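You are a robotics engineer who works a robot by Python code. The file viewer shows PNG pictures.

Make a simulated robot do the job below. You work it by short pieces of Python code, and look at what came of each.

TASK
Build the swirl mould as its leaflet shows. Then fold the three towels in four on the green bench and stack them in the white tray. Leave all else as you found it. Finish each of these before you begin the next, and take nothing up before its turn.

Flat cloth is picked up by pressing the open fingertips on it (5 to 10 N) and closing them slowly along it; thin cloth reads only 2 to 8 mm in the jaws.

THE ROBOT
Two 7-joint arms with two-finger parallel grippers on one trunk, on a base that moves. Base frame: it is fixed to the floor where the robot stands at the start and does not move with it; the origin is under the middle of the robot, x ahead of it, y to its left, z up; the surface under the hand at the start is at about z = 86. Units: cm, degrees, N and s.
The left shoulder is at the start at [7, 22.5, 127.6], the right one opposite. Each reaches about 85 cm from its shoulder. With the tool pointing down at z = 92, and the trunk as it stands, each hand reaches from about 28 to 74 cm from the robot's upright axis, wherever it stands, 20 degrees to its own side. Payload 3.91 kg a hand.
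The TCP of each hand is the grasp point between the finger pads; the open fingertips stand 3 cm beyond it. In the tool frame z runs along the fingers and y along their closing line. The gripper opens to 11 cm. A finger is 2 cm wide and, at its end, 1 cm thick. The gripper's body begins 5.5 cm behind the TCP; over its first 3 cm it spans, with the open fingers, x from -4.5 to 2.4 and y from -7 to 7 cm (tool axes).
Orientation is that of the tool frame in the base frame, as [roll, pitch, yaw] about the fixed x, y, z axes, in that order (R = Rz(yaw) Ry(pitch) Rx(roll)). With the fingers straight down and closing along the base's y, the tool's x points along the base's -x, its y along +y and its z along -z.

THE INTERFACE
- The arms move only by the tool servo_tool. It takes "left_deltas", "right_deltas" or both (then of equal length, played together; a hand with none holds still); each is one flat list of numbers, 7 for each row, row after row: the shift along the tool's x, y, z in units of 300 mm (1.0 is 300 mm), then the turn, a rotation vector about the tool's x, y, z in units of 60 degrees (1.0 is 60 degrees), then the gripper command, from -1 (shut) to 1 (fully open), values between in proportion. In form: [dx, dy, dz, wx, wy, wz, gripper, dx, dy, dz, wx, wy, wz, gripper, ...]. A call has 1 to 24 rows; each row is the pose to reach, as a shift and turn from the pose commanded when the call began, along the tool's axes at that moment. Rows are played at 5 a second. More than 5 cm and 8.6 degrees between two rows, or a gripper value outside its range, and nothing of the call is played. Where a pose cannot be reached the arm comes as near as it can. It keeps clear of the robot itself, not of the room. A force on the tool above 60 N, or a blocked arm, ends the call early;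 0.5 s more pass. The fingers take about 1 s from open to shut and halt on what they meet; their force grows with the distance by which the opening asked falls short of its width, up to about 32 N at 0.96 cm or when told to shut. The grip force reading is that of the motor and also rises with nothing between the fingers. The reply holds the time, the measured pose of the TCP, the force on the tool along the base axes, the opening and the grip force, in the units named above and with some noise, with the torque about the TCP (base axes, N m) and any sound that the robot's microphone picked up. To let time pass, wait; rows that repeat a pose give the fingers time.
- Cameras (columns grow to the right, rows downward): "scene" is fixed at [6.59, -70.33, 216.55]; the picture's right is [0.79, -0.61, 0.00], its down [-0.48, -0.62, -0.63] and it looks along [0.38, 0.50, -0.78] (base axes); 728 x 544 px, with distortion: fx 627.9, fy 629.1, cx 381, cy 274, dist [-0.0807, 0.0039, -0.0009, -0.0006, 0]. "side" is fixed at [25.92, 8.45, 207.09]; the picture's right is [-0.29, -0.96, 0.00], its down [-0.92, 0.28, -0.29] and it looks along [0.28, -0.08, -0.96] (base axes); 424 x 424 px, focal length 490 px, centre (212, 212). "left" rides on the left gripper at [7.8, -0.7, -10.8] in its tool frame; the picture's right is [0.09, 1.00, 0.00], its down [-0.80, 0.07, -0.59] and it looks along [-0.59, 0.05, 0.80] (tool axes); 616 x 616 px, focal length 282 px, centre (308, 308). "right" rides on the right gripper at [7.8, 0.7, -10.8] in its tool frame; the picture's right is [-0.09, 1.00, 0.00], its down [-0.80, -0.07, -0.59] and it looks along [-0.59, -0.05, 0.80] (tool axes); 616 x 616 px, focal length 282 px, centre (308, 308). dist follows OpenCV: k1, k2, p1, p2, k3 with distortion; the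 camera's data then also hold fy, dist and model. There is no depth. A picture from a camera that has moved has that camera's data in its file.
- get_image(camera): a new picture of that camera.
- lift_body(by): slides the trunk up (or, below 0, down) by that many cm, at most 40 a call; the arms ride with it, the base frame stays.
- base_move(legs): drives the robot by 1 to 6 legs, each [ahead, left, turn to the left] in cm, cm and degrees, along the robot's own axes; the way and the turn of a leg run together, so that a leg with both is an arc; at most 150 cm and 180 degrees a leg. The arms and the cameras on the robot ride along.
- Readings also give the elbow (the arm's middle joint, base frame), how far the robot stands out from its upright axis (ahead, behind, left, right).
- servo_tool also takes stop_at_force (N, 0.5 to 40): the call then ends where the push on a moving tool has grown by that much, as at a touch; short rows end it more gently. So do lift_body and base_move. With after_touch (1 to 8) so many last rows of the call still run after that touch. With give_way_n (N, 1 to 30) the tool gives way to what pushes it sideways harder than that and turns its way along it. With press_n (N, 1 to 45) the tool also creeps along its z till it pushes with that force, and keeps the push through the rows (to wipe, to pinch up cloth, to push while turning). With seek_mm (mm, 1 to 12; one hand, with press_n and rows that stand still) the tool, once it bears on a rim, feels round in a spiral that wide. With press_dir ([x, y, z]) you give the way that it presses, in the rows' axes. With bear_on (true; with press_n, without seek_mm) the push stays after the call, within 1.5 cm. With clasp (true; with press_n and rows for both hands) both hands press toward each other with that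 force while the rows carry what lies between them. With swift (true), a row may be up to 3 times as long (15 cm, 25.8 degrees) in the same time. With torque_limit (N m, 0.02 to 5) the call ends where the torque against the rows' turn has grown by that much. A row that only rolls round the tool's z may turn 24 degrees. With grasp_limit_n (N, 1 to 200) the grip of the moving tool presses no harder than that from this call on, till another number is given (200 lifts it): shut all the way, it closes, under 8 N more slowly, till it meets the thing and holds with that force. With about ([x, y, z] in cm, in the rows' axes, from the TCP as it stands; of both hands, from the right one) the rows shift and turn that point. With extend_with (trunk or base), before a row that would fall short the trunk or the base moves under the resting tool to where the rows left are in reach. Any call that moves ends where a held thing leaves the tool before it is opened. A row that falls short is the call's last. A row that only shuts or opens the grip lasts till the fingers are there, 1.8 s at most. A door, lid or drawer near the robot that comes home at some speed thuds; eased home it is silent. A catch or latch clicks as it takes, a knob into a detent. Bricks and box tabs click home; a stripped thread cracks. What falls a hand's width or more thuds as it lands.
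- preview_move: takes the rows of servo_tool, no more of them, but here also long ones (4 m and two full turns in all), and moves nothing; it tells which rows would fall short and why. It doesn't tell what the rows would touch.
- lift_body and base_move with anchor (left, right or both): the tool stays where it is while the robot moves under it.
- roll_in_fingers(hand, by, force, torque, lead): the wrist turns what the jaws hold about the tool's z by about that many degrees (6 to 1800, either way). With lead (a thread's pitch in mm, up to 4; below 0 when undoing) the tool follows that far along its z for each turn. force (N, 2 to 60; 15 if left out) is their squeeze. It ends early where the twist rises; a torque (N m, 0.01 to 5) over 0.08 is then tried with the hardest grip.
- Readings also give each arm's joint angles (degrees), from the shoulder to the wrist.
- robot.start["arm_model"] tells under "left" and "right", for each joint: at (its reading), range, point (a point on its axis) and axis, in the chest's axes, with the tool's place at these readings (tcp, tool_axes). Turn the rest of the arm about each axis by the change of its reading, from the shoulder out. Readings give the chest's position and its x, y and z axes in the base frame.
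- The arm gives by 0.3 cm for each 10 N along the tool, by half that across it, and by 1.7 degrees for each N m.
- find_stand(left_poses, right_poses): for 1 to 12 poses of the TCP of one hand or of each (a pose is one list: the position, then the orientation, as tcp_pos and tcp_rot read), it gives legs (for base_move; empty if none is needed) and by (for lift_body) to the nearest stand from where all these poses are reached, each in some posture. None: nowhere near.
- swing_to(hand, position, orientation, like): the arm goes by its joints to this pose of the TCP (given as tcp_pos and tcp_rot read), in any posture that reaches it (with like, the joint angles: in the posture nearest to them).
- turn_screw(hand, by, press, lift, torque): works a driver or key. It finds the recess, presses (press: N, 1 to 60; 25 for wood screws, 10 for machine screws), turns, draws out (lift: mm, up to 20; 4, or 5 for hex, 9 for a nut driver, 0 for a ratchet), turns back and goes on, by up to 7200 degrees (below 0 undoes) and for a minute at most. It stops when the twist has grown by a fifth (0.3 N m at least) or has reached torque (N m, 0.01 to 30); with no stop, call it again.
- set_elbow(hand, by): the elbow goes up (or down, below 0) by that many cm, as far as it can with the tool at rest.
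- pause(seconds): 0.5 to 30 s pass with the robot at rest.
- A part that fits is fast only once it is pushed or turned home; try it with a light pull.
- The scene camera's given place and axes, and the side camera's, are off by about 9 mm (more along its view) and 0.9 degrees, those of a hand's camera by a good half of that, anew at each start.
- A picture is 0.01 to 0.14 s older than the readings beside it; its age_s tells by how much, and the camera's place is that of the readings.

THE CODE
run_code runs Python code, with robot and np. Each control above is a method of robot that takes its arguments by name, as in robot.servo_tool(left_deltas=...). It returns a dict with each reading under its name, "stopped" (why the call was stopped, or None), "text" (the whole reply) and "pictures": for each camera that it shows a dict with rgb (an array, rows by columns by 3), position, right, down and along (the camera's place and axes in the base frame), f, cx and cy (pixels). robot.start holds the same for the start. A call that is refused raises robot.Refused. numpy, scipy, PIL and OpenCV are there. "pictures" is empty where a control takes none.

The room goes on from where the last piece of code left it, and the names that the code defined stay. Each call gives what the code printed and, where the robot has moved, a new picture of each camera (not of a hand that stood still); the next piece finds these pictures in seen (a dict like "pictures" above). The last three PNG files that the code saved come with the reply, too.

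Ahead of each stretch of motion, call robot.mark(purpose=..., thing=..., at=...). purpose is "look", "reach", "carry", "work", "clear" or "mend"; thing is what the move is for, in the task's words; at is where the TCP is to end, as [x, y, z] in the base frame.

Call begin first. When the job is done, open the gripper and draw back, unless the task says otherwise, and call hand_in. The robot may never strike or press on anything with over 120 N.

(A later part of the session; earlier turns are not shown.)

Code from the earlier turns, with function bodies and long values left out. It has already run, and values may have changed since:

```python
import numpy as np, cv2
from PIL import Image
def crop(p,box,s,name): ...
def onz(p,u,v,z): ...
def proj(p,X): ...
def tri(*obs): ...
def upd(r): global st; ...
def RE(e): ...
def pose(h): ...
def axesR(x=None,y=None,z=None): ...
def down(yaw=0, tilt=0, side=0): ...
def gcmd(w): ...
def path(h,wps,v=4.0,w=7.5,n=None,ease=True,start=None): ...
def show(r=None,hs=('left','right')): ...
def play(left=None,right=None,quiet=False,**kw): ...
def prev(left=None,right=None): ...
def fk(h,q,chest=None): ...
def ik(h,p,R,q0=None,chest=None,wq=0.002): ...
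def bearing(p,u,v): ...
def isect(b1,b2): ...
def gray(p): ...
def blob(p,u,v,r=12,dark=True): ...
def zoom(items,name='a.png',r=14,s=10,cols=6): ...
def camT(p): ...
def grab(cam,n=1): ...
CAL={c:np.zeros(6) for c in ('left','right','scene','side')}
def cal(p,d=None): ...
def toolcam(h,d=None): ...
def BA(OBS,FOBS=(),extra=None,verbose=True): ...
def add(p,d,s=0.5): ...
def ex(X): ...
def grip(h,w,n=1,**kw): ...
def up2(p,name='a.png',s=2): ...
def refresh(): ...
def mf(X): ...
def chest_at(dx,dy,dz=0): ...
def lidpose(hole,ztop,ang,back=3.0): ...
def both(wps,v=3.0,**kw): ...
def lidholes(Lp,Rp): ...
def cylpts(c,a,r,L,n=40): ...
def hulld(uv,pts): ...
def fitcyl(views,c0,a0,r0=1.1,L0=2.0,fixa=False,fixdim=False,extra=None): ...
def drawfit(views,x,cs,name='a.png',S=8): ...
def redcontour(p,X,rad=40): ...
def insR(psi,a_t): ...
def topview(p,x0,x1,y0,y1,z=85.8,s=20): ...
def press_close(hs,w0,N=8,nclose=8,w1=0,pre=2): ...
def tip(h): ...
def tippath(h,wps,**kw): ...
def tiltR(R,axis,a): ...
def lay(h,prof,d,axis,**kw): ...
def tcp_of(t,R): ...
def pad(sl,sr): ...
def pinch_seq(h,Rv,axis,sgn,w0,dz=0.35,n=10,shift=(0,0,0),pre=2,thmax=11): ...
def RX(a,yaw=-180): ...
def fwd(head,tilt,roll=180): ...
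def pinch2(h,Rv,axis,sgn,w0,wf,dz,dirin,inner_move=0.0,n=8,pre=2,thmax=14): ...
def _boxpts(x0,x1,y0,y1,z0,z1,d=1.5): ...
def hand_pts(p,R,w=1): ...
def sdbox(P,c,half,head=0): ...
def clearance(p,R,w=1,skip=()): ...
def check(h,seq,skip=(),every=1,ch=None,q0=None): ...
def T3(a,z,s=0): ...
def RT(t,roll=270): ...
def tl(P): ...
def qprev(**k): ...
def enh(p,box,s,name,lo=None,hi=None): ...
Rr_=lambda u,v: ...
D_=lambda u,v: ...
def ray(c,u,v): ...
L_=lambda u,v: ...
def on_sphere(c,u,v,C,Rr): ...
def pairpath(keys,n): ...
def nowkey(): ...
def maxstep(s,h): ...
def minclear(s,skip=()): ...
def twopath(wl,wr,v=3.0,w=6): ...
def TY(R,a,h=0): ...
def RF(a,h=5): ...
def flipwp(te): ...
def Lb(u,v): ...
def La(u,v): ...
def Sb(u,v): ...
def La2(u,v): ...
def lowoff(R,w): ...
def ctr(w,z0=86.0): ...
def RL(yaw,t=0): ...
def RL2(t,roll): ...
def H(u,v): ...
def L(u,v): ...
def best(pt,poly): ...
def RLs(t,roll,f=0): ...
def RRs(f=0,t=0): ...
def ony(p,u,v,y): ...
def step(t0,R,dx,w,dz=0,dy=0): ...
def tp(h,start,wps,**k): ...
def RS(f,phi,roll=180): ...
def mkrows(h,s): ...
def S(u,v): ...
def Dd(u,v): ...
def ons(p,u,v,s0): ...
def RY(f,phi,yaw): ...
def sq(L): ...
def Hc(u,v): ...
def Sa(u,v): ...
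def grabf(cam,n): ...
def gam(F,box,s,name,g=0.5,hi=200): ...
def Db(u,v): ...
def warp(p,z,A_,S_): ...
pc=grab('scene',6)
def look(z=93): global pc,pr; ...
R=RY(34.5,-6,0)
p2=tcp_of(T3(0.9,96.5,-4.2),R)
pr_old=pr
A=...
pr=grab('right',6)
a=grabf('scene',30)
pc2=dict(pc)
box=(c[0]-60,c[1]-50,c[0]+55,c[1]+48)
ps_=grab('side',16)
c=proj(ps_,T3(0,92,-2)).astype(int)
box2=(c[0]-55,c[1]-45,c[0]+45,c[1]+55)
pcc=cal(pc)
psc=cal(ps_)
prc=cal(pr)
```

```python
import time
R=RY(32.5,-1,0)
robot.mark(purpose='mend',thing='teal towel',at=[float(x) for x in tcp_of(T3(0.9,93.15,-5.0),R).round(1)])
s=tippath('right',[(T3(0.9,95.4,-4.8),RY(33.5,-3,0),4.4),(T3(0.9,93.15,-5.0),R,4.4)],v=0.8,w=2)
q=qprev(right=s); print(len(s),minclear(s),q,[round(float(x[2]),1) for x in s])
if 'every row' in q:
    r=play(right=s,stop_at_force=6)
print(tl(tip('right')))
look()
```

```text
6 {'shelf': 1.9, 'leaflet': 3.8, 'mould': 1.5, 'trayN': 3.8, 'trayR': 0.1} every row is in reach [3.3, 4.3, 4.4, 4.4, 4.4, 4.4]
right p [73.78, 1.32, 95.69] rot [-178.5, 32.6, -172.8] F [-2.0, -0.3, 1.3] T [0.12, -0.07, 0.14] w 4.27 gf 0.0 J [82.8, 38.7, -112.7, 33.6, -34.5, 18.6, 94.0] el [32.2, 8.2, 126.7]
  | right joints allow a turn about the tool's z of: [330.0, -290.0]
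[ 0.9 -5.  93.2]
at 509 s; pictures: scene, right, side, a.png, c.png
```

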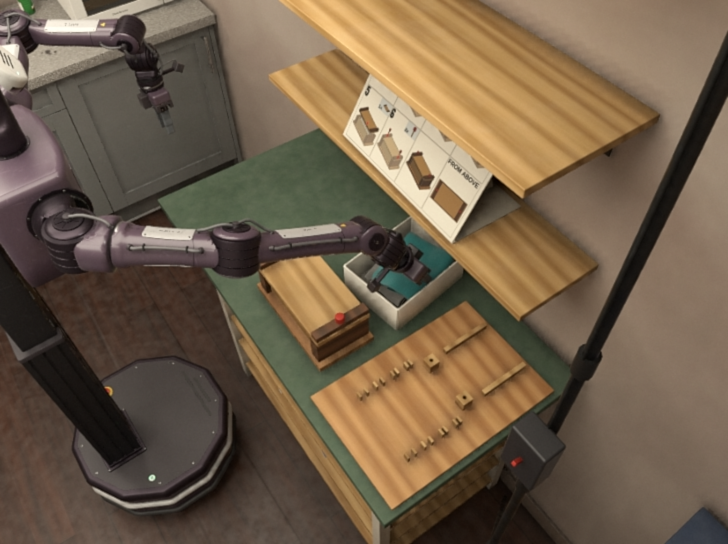

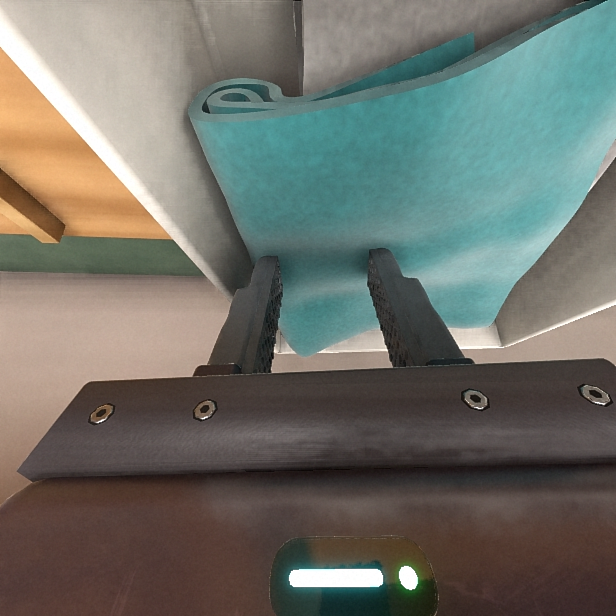

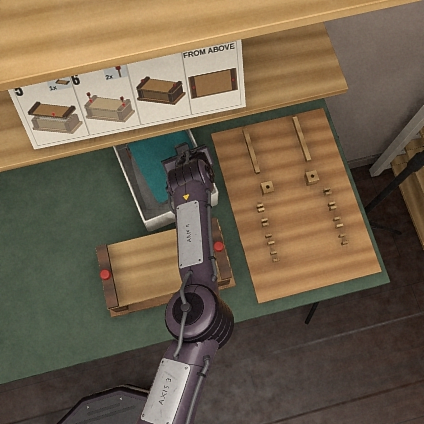

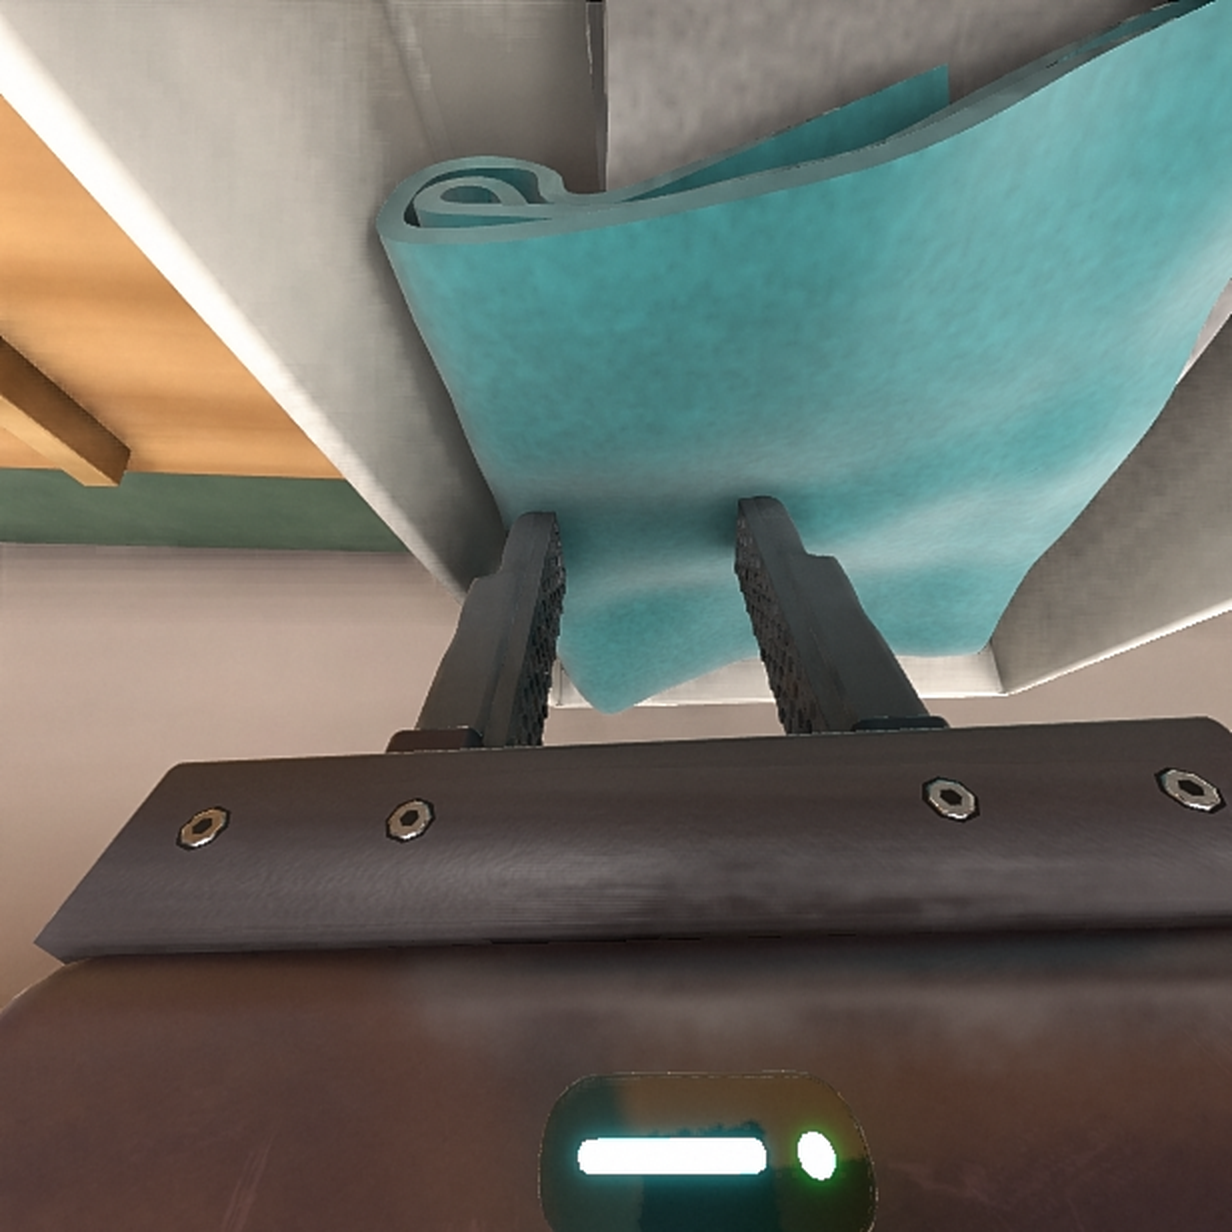

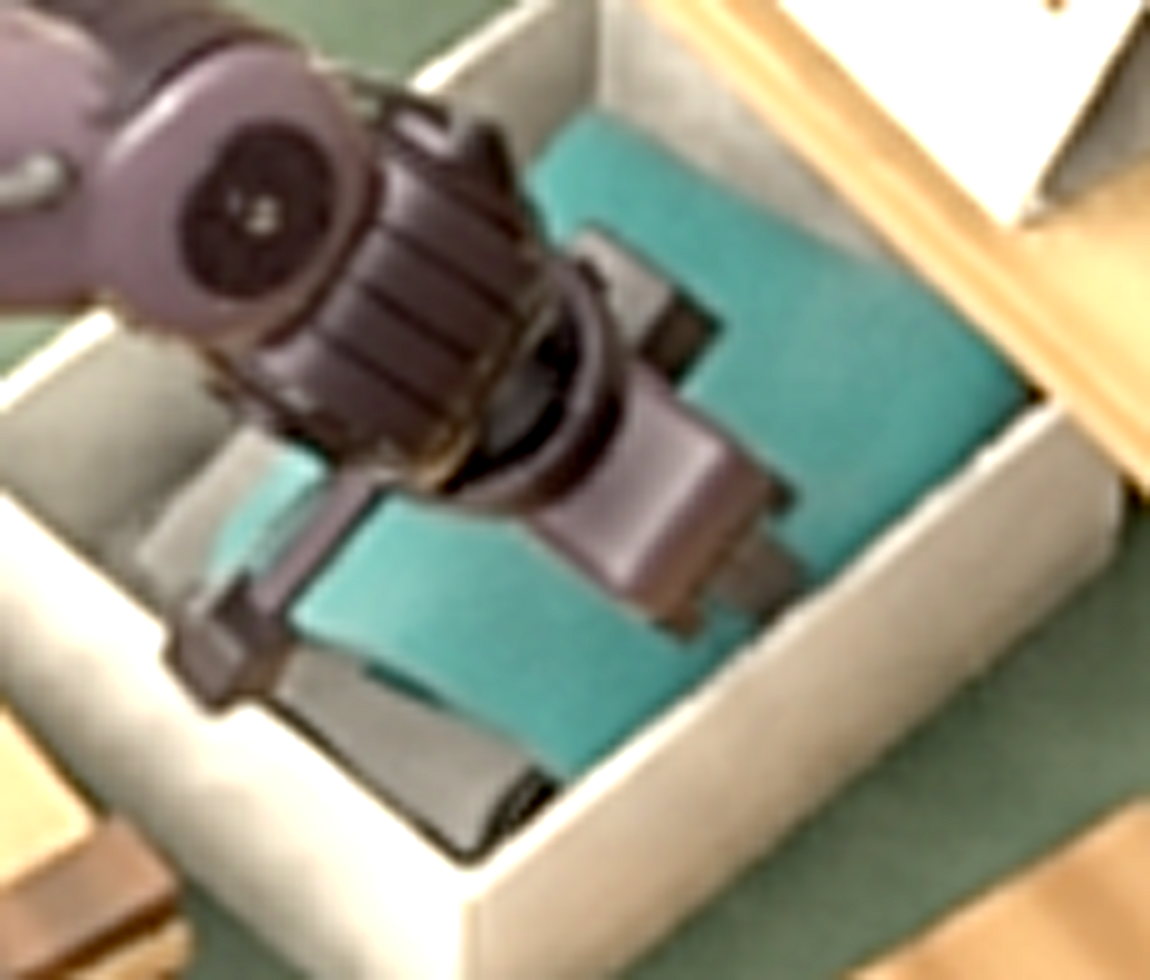

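```python
rows=[(tcp_of(T3(0.9,93.15,s_),R),R,w) for s_,w in [(-4.92,4.0),(-4.76,3.65),(-4.58,3.3),(-4.4,2.95),(-4.2,2.6),(-4.12,2.6)]]
r=play(right=rows)
look()
```

```text
right p [73.65, 2.09, 95.66] rot [-179.1, 32.5, -173.2] F [-1.8, -1.7, 0.7] T [0.22, -0.28, 0.05] w 2.61 gf 0.4 J [83.0, 39.4, -111.9, 35.8, -35.0, 17.3, 94.4] el [32.0, 7.8, 126.8]
  | right joints allow a turn about the tool's z of: [340.0, -290.0]
at 511 s; pictures: scene, right, side, a.png, c.png
```

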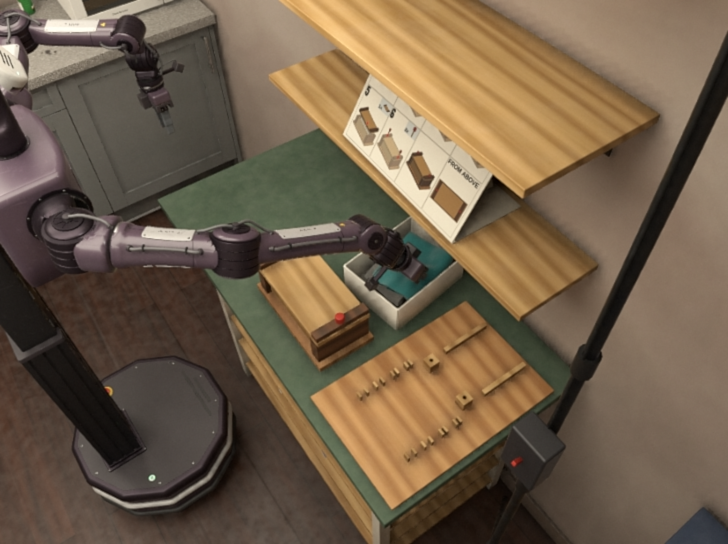

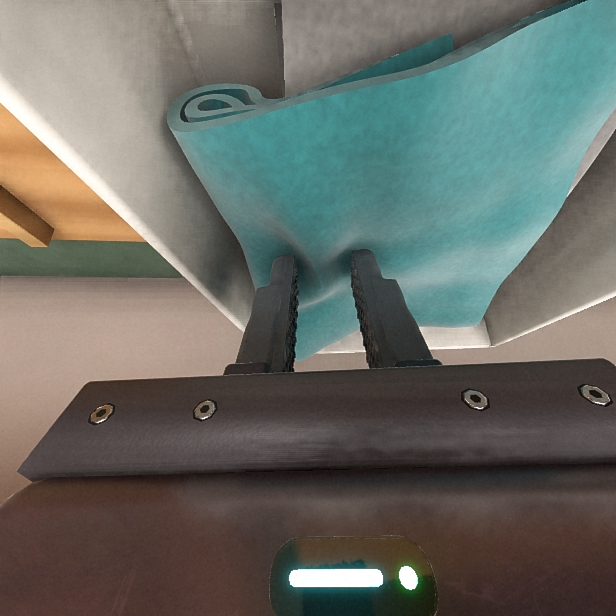

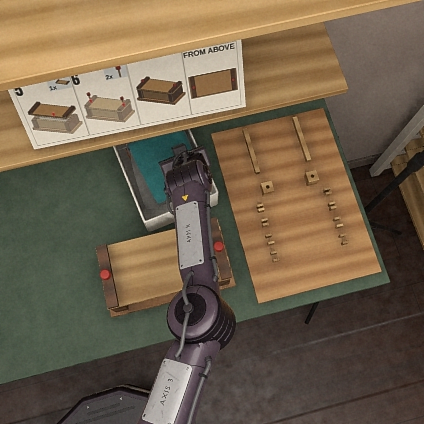

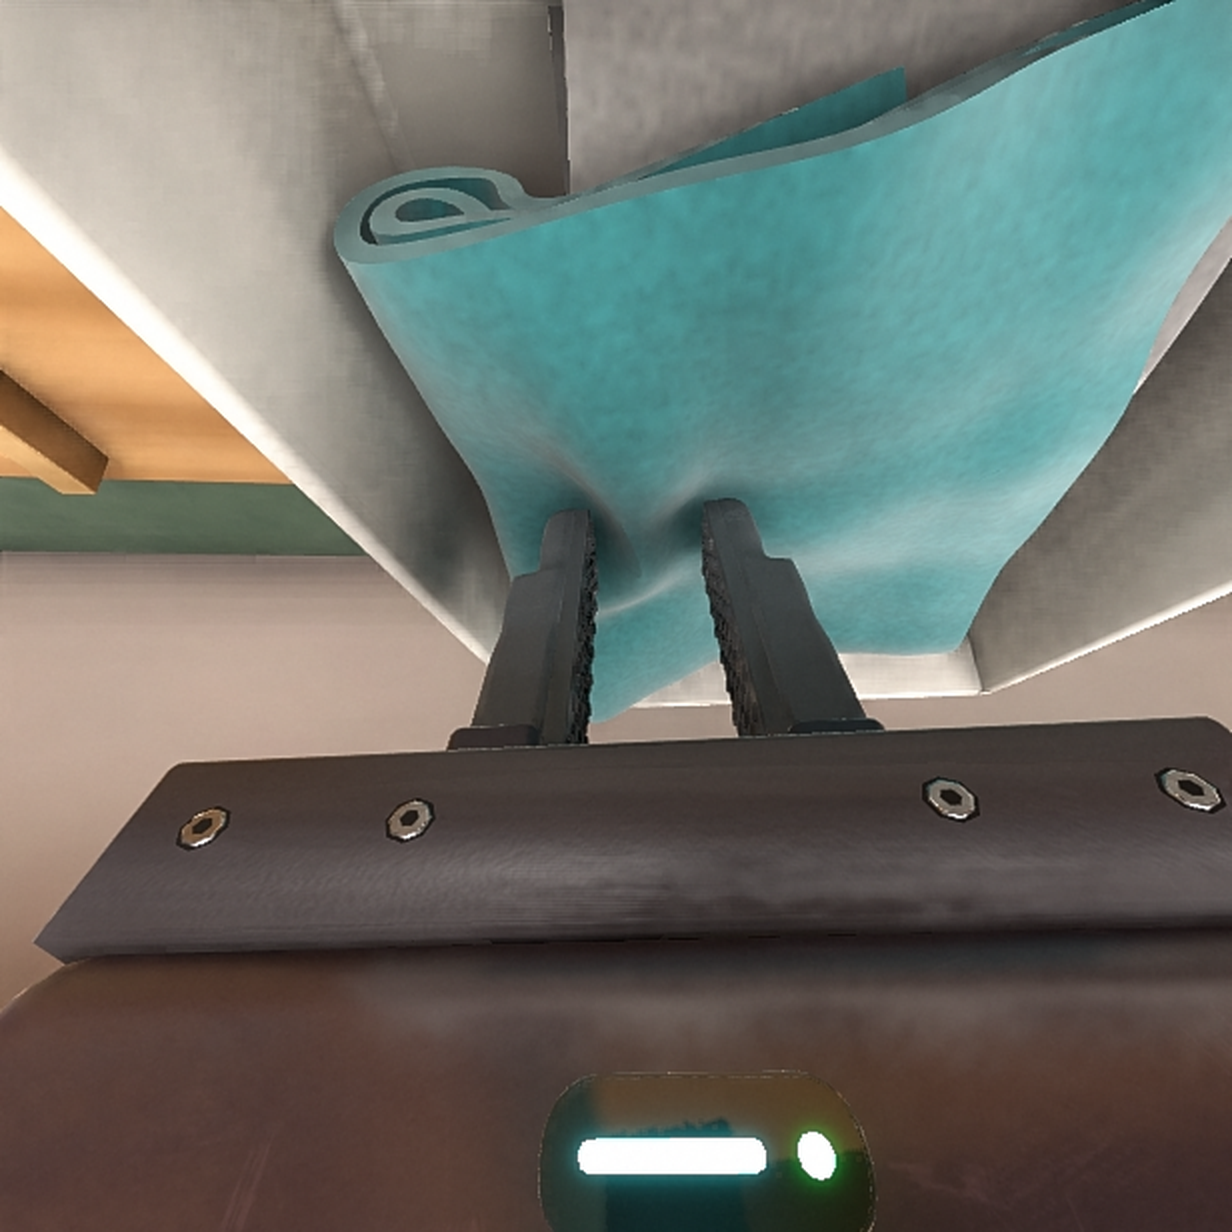

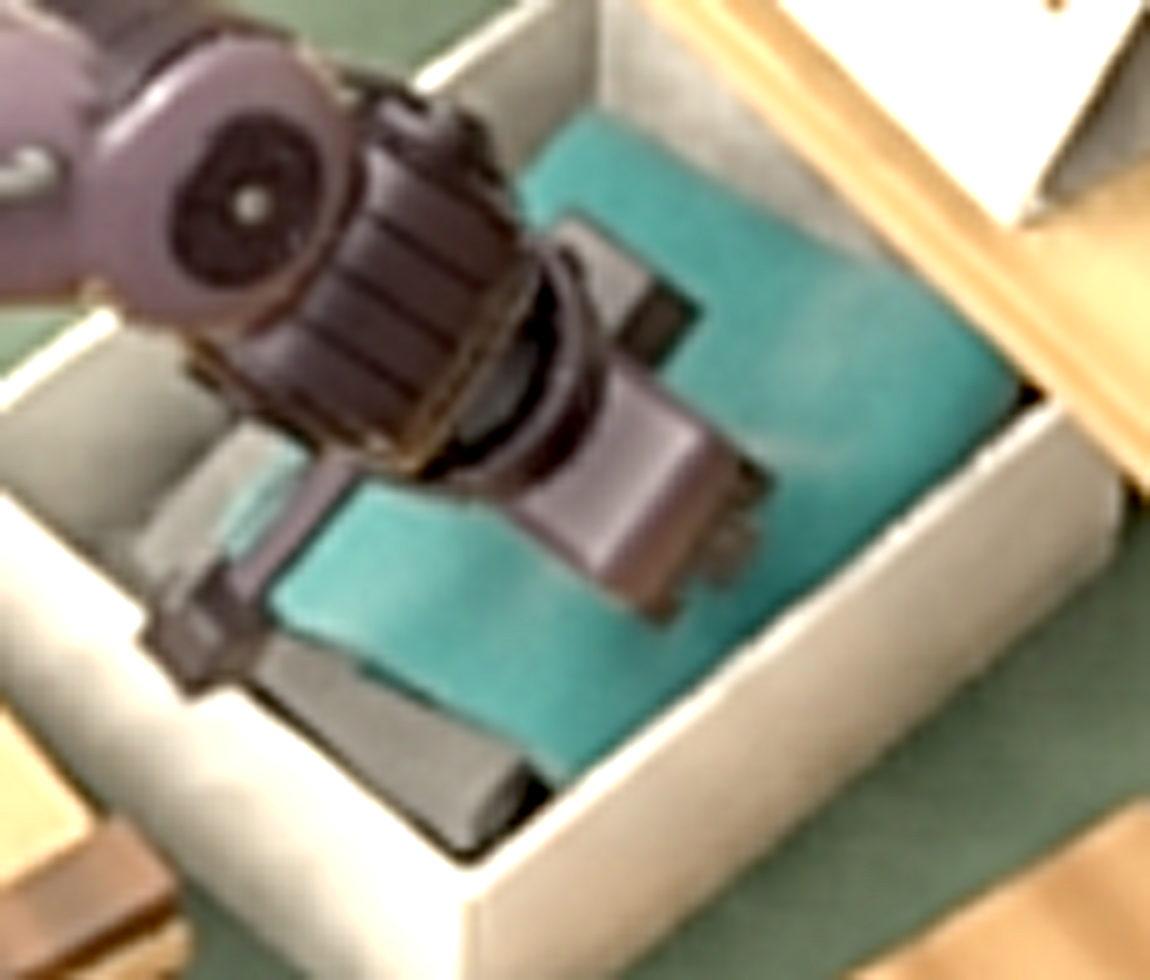

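```python
rows=[(tcp_of(T3(0.9,93.15,s_),R),R,w) for s_,w in [(-4.02,2.2),(-3.85,1.85),(-3.68,1.5),(-3.5,1.1),(-3.35,0.6),(-3.25,0),(-3.25,0),(-3.25,0)]]
r=play(right=rows)
look()
```

```text
right p [73.57, 3.1, 95.69] rot [-178.8, 32.6, -172.6] F [-0.8, -2.5, 1.5] T [0.17, -0.17, 0.03] w 0.82 gf 27.6 J [83.3, 40.4, -111.2, 39.2, -35.2, 14.9, 94.6] el [31.8, 7.4, 127.1]
  | left_mean force: [0.74, -0.44, 1.74]
  | right_mean force: [-0.82, -2.51, 1.46]
  | right joints allow a turn about the tool's z of: [340.0, -290.0]
at 512 s; pictures: scene, right, side, a.png, c.png
```

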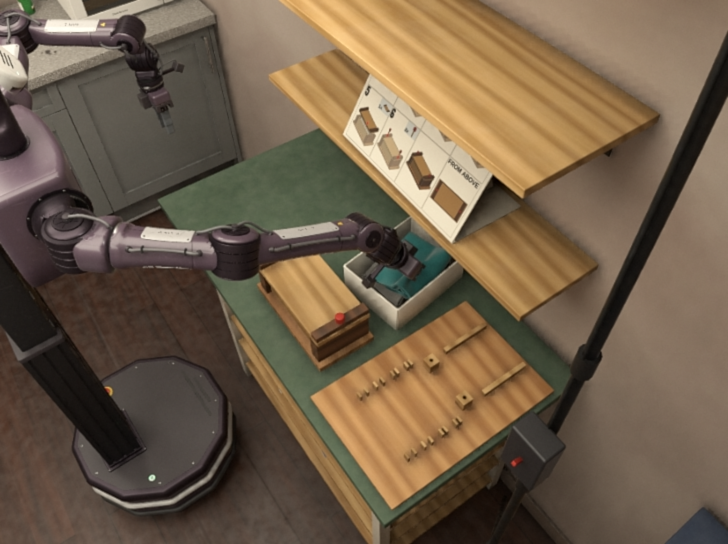

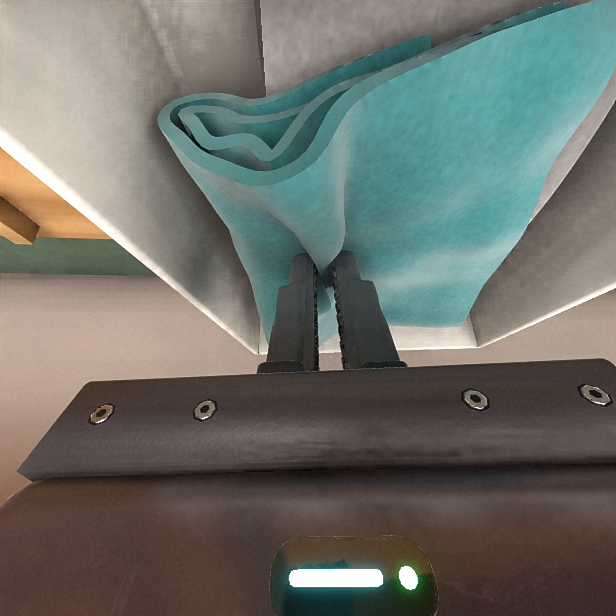

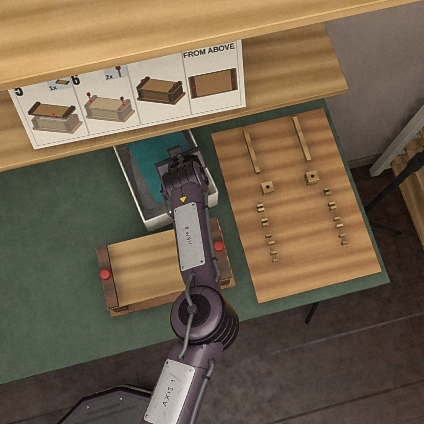

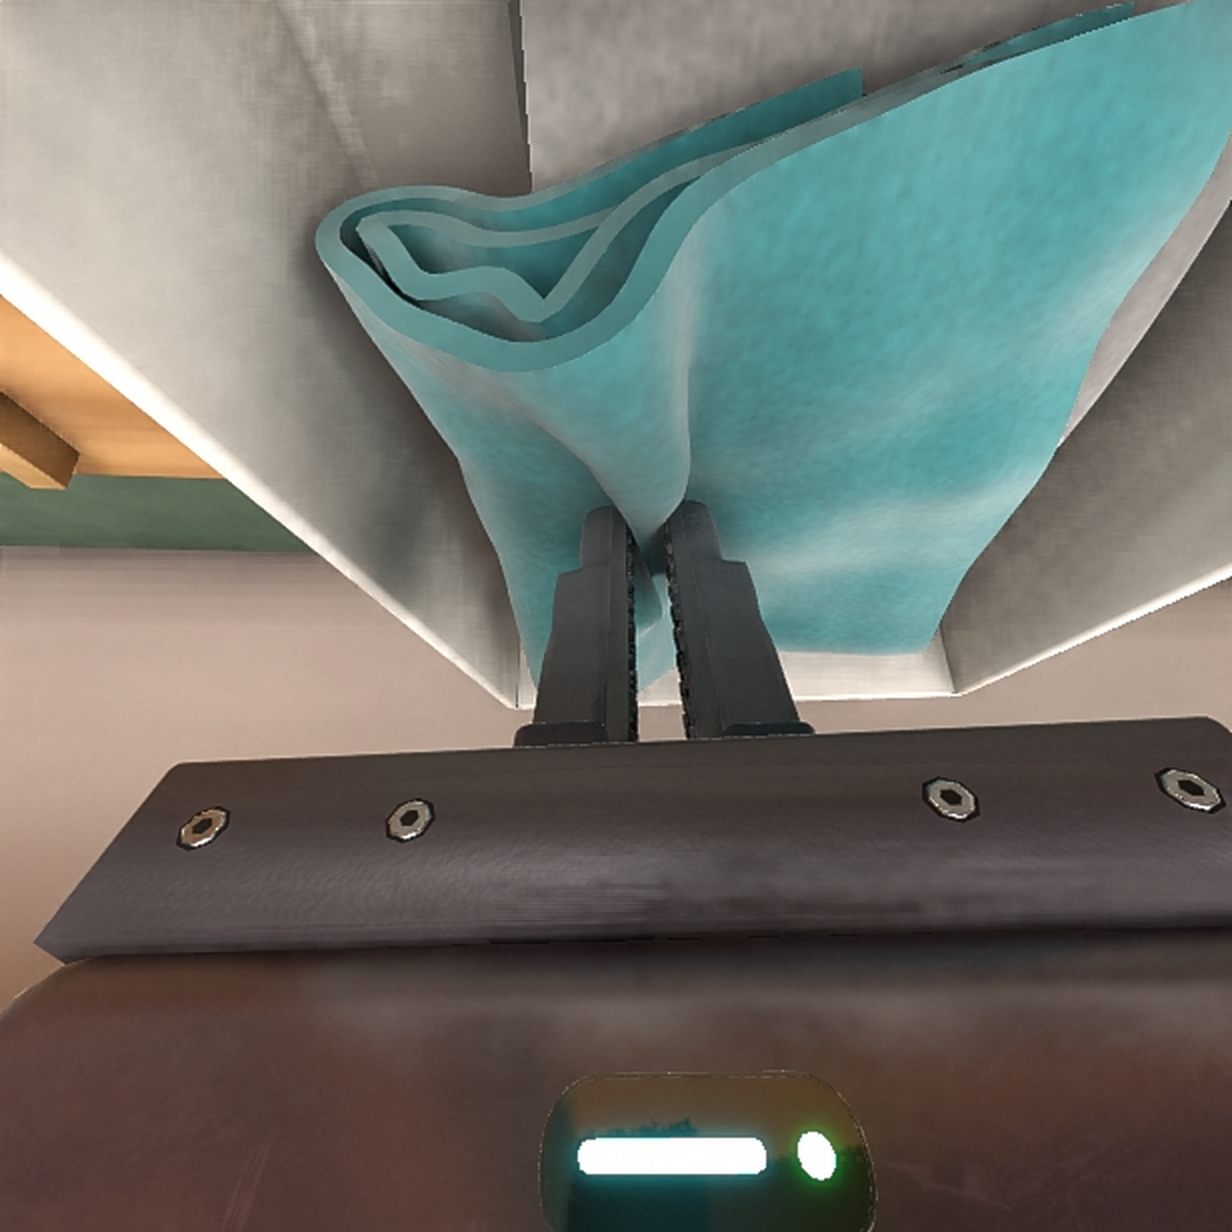

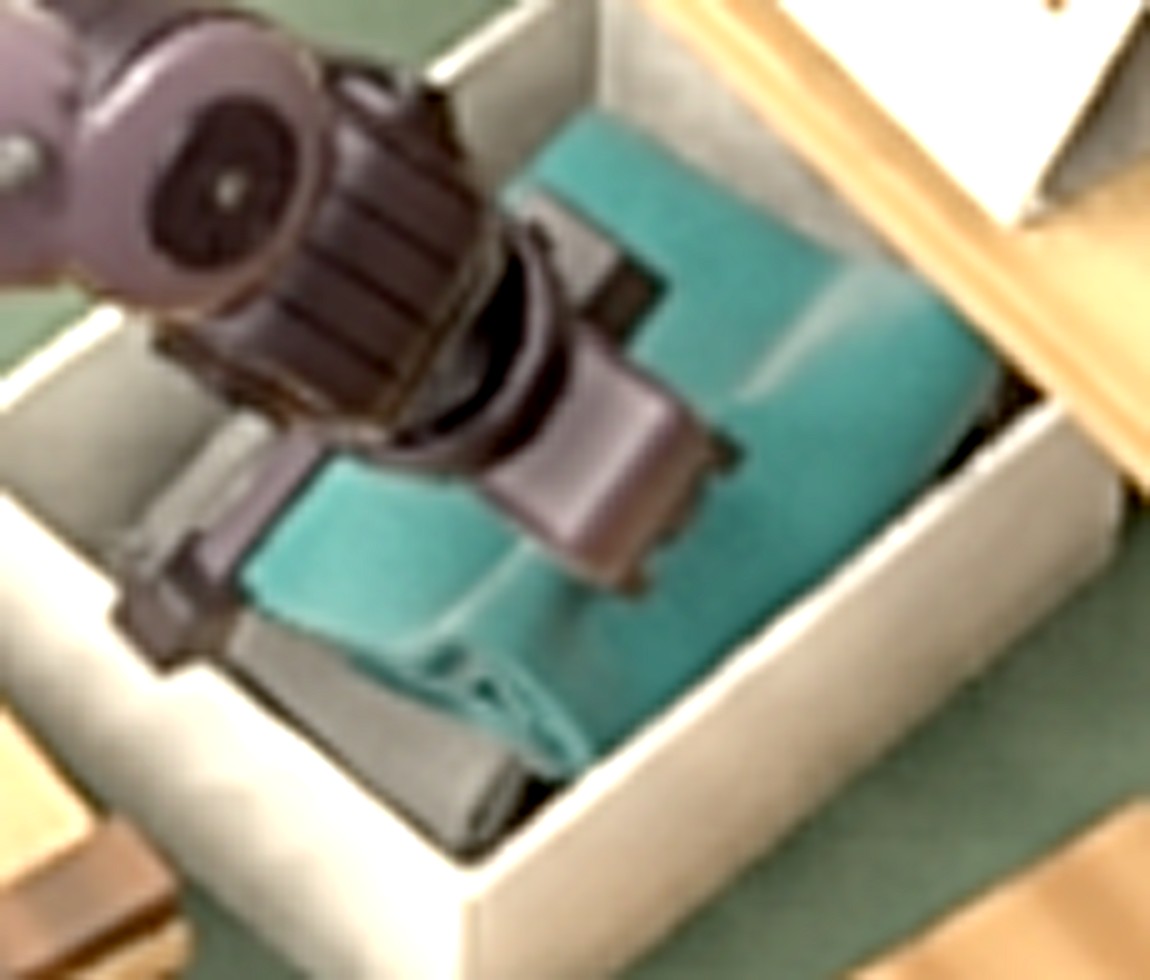

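```python
wp=[(T3(0.7,96.5,-3.2),RY(35.5,-2,0),0),(T3(-0.3,101,-2.0),RY(40,-2,0),0),(T3(-1.2,104.3,2.5),RY(42.5,0,0),0),(T3(-1.2,105,10),RY(43,0,0),0),(T3(-1.2,105,16),RY(43,0,0),0)]
for t,Rq,w in wp:
    print(tl(t),{k:round(float(v),1) for k,v in clearance(tcp_of(t,Rq),Rq,1).items() if v<5})
s=tippath('right',wp,v=1.8,w=4); print(len(s),minclear(s),qprev(right=s))
for s_ in (20,24):
    Rq=RY(43,0,0); t=T3(-1.2,105,s_); print(s_,{k:round(float(v),1) for k,v in clearance(tcp_of(t,Rq),Rq,1).items() if v<5})
```

```text
[ 0.7 -3.2 96.5] {'shelf': 2.3, 'leaflet': 4.3, 'mould': 2.5, 'trayR': 4.4}
[ -0.3  -2.  101. ] {'shelf': 2.2, 'leaflet': 4.0}
[ -1.2   2.5 104.3] {'shelf': 2.2, 'leaflet': 4.2}
[ -1.2  10.  105. ] {'shelf': 2.6, 'leaflet': 4.7}
[ -1.2  16.  105. ] {'shelf': 3.3}
17 {'shelf': 2.1, 'leaflet': 3.9, 'mould': 1.4, 'trayN': 4.4, 'trayR': 3.5} every row is in reach
20 {'shelf': 3.7}
24 {'shelf': 4.1}
at 512 s; pictures: scene, side
```

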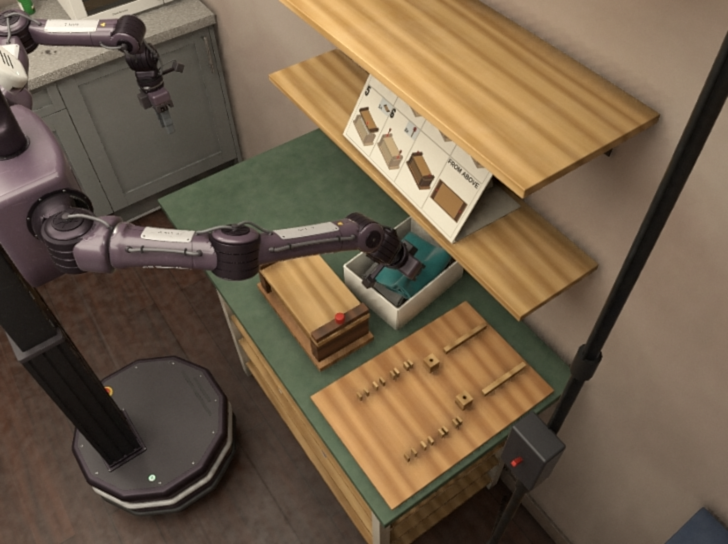

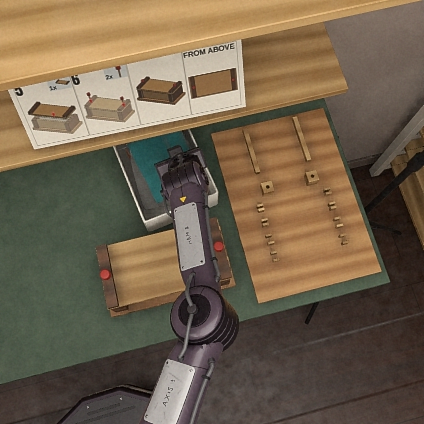

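```python
wp=[(T3(0.7,96.5,-3.2),RY(35.5,-2,0),0),(T3(-0.3,101,-2.3),RY(40,-2,0),0),(T3(-1.5,105,1.0),RY(43,0,0),0)]
s=tippath('right',wp,v=1.8,w=4); q=qprev(right=s); m=minclear(s); print(len(s),m,q)
if 'every row' in q and m['shelf']>1.5:
    r=play(right=s)
look(97)
ps_=grab('side',10); c=proj(ps_,T3(0,92,2)).astype(int); box2=(c[0]-55,c[1]-45,c[0]+45,c[1]+55); enh(ps_,box2,9,'b.png',lo=5,hi=160)
```

```text
9 {'shelf': 1.9, 'leaflet': 3.9, 'mould': 1.4, 'trayN': 4.4, 'trayR': 3.5} every row is in reach
right p [70.22, 6.9, 107.18] rot [-179.9, 42.8, -173.6] F [-1.8, -1.6, 0.0] T [0.19, -0.04, 0.12] w 0.8 gf 27.8 J [95.7, 61.1, -106.1, 75.7, -37.4, -1.6, 99.5] el [24.1, 0.2, 131.7]
  | right joints allow a turn about the tool's z of: [80.0, -290.0]
at 517 s; pictures: scene, right, side, a.png, c.png, b.png
```

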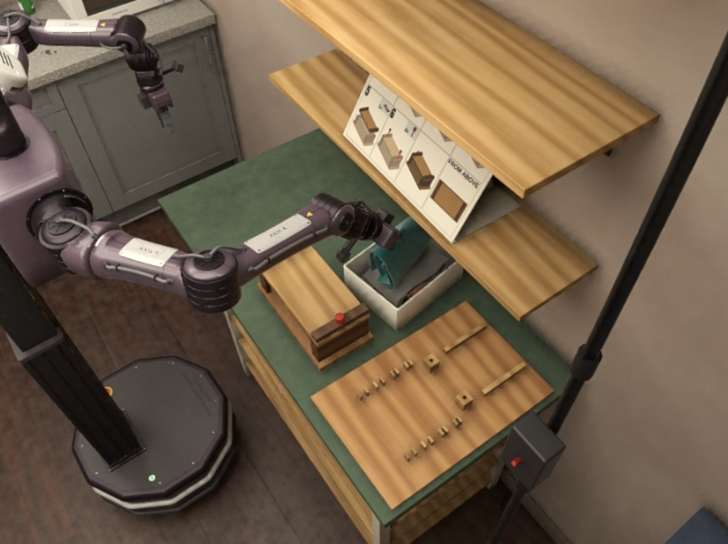

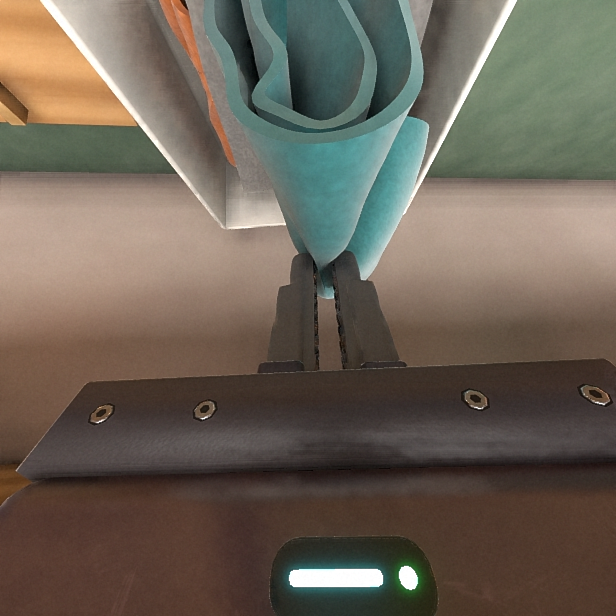

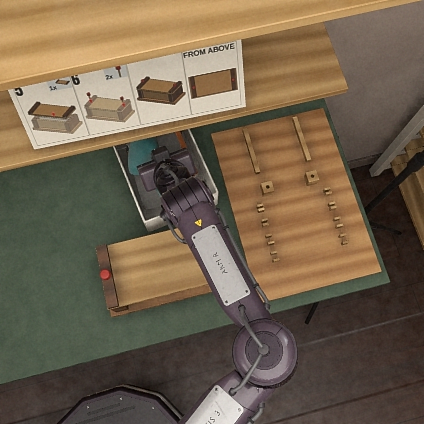

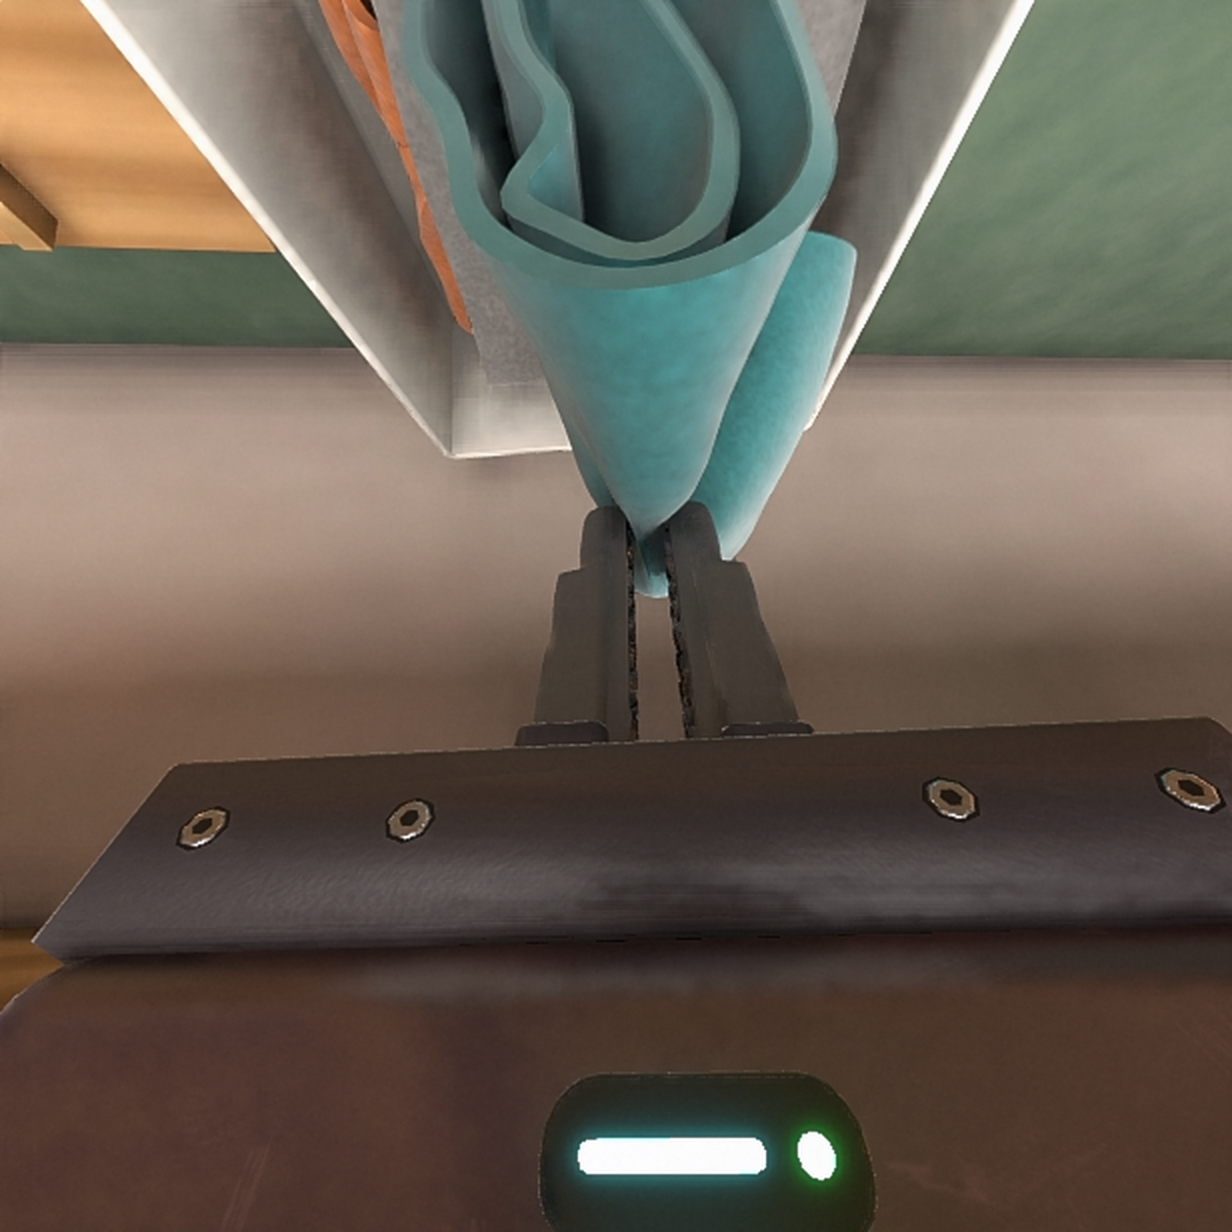

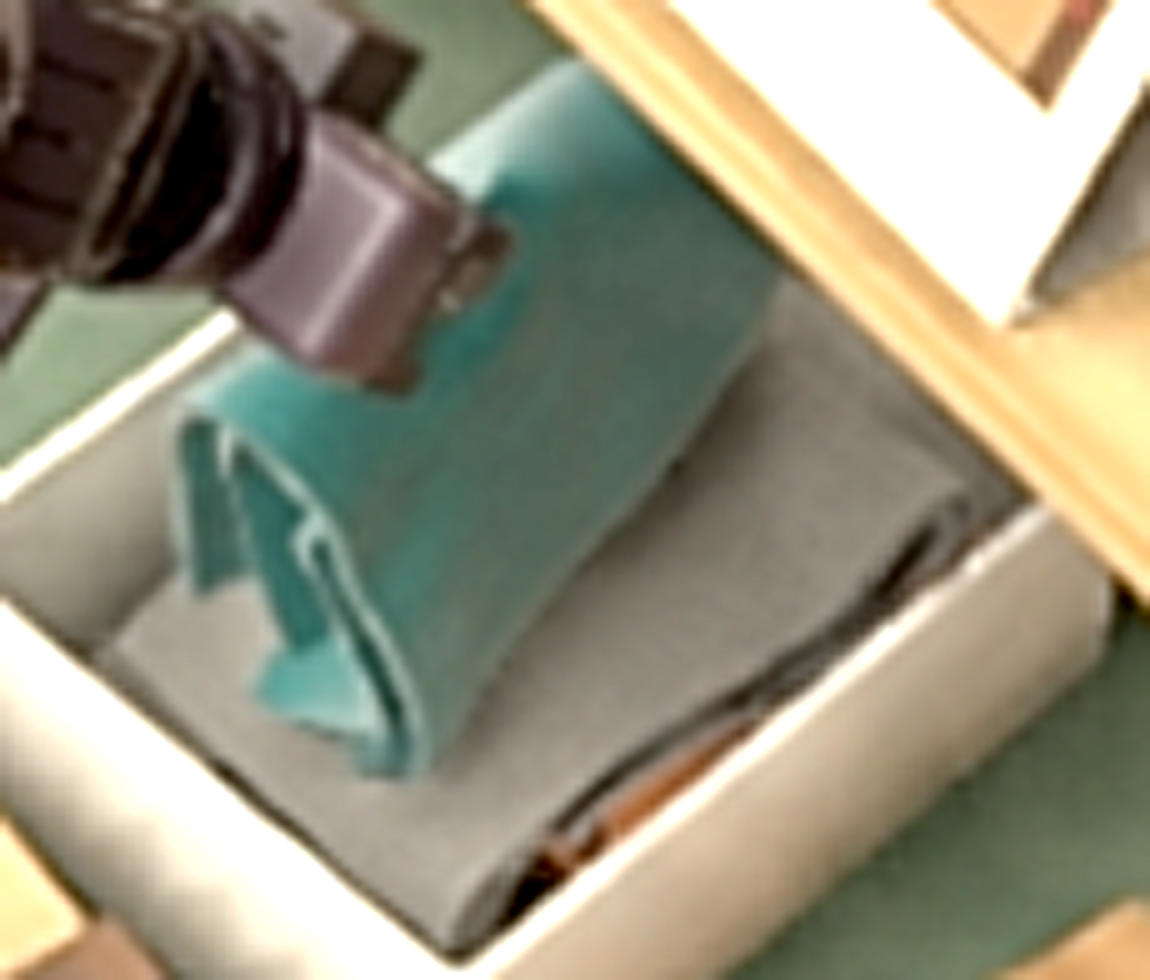

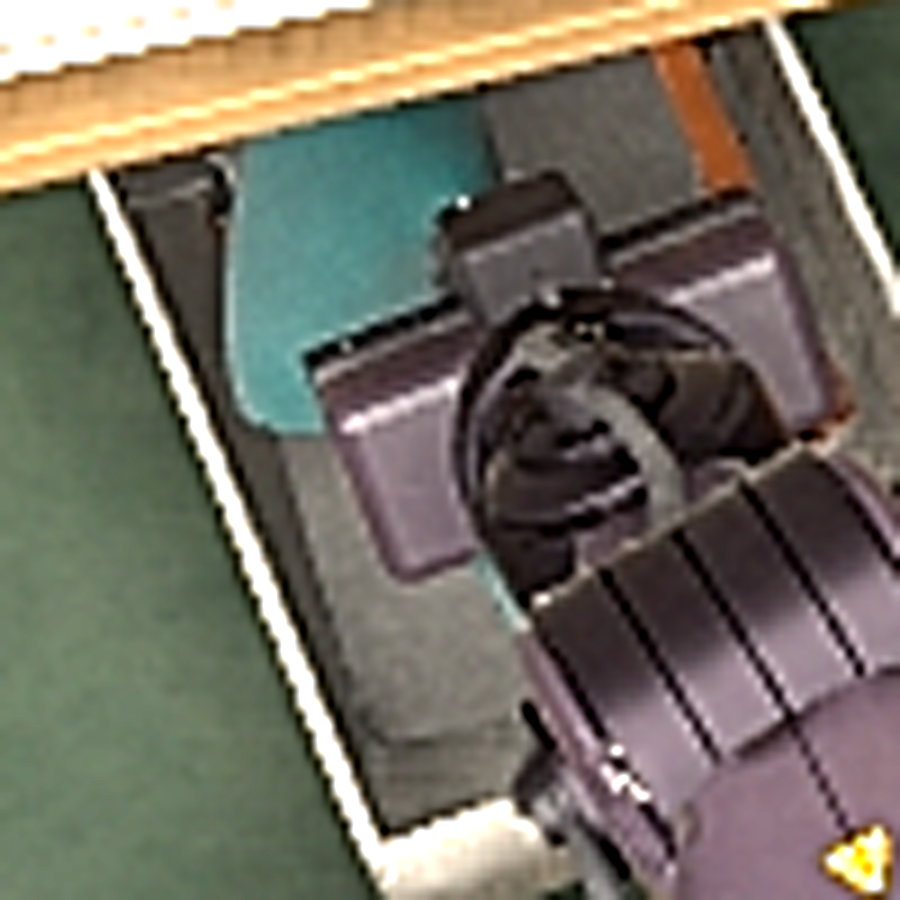

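```python
wp=[(T3(-1.3,105.3,8),RY(43,0,0),0),(T3(-0.8,105.3,15),RY(43,0,0),0),(T3(-0.3,105,21.5),RY(43,0,0),0)]
s=tippath('right',wp,v=2.0,w=4); q=qprev(right=s); m=minclear(s); print(len(s),m,q)
if 'every row' in q and m['shelf']>1.5:
    r=play(right=s)
def look2(sc=8,z=97,s0=12):
    global pr,ps_
    pr=grab('right',4); up2(pr,'a.png',2)
    a=grabf('scene',16); pc2=dict(pc); pc2['rgb']=(np.clip(a/255,0,1)**0.7*255).astype(np.uint8)
    c=proj(pc,T3(0,z,s0)).astype(int); enh(pc2,(c[0]-70,c[1]-60,c[0]+80,c[1]+70),sc,'c.png',lo=20,hi=200); print('scene box',c[0]-70,c[1]-60)
    ps_=grab('side',10); c=proj(ps_,T3(0,92,s0)).astype(int); box2=(c[0]-65,c[1]-45,c[0]+65,c[1]+55); enh(ps_,box2,8,'b.png',lo=5,hi=170); print('side box',box2[:2])
look2()
```

```text
12 {'shelf': 1.9, 'leaflet': 4.1} every row is in reach
right p [69.2, 27.5, 107.17] rot [-179.9, 42.8, -173.5] F [-1.1, -0.4, 0.0] T [0.1, 0.02, 0.1] w 0.8 gf 27.8 J [96.1, 44.9, -104.7, 89.2, -44.2, -21.0, 122.0] el [30.5, 5.7, 132.4]
  | right joints allow a turn about the tool's z of: [200.0, -310.0]
scene box 303 171
side box (np.int64(55), np.int64(142))
at 523 s; pictures: scene, right, side, a.png, c.png, b.png
```

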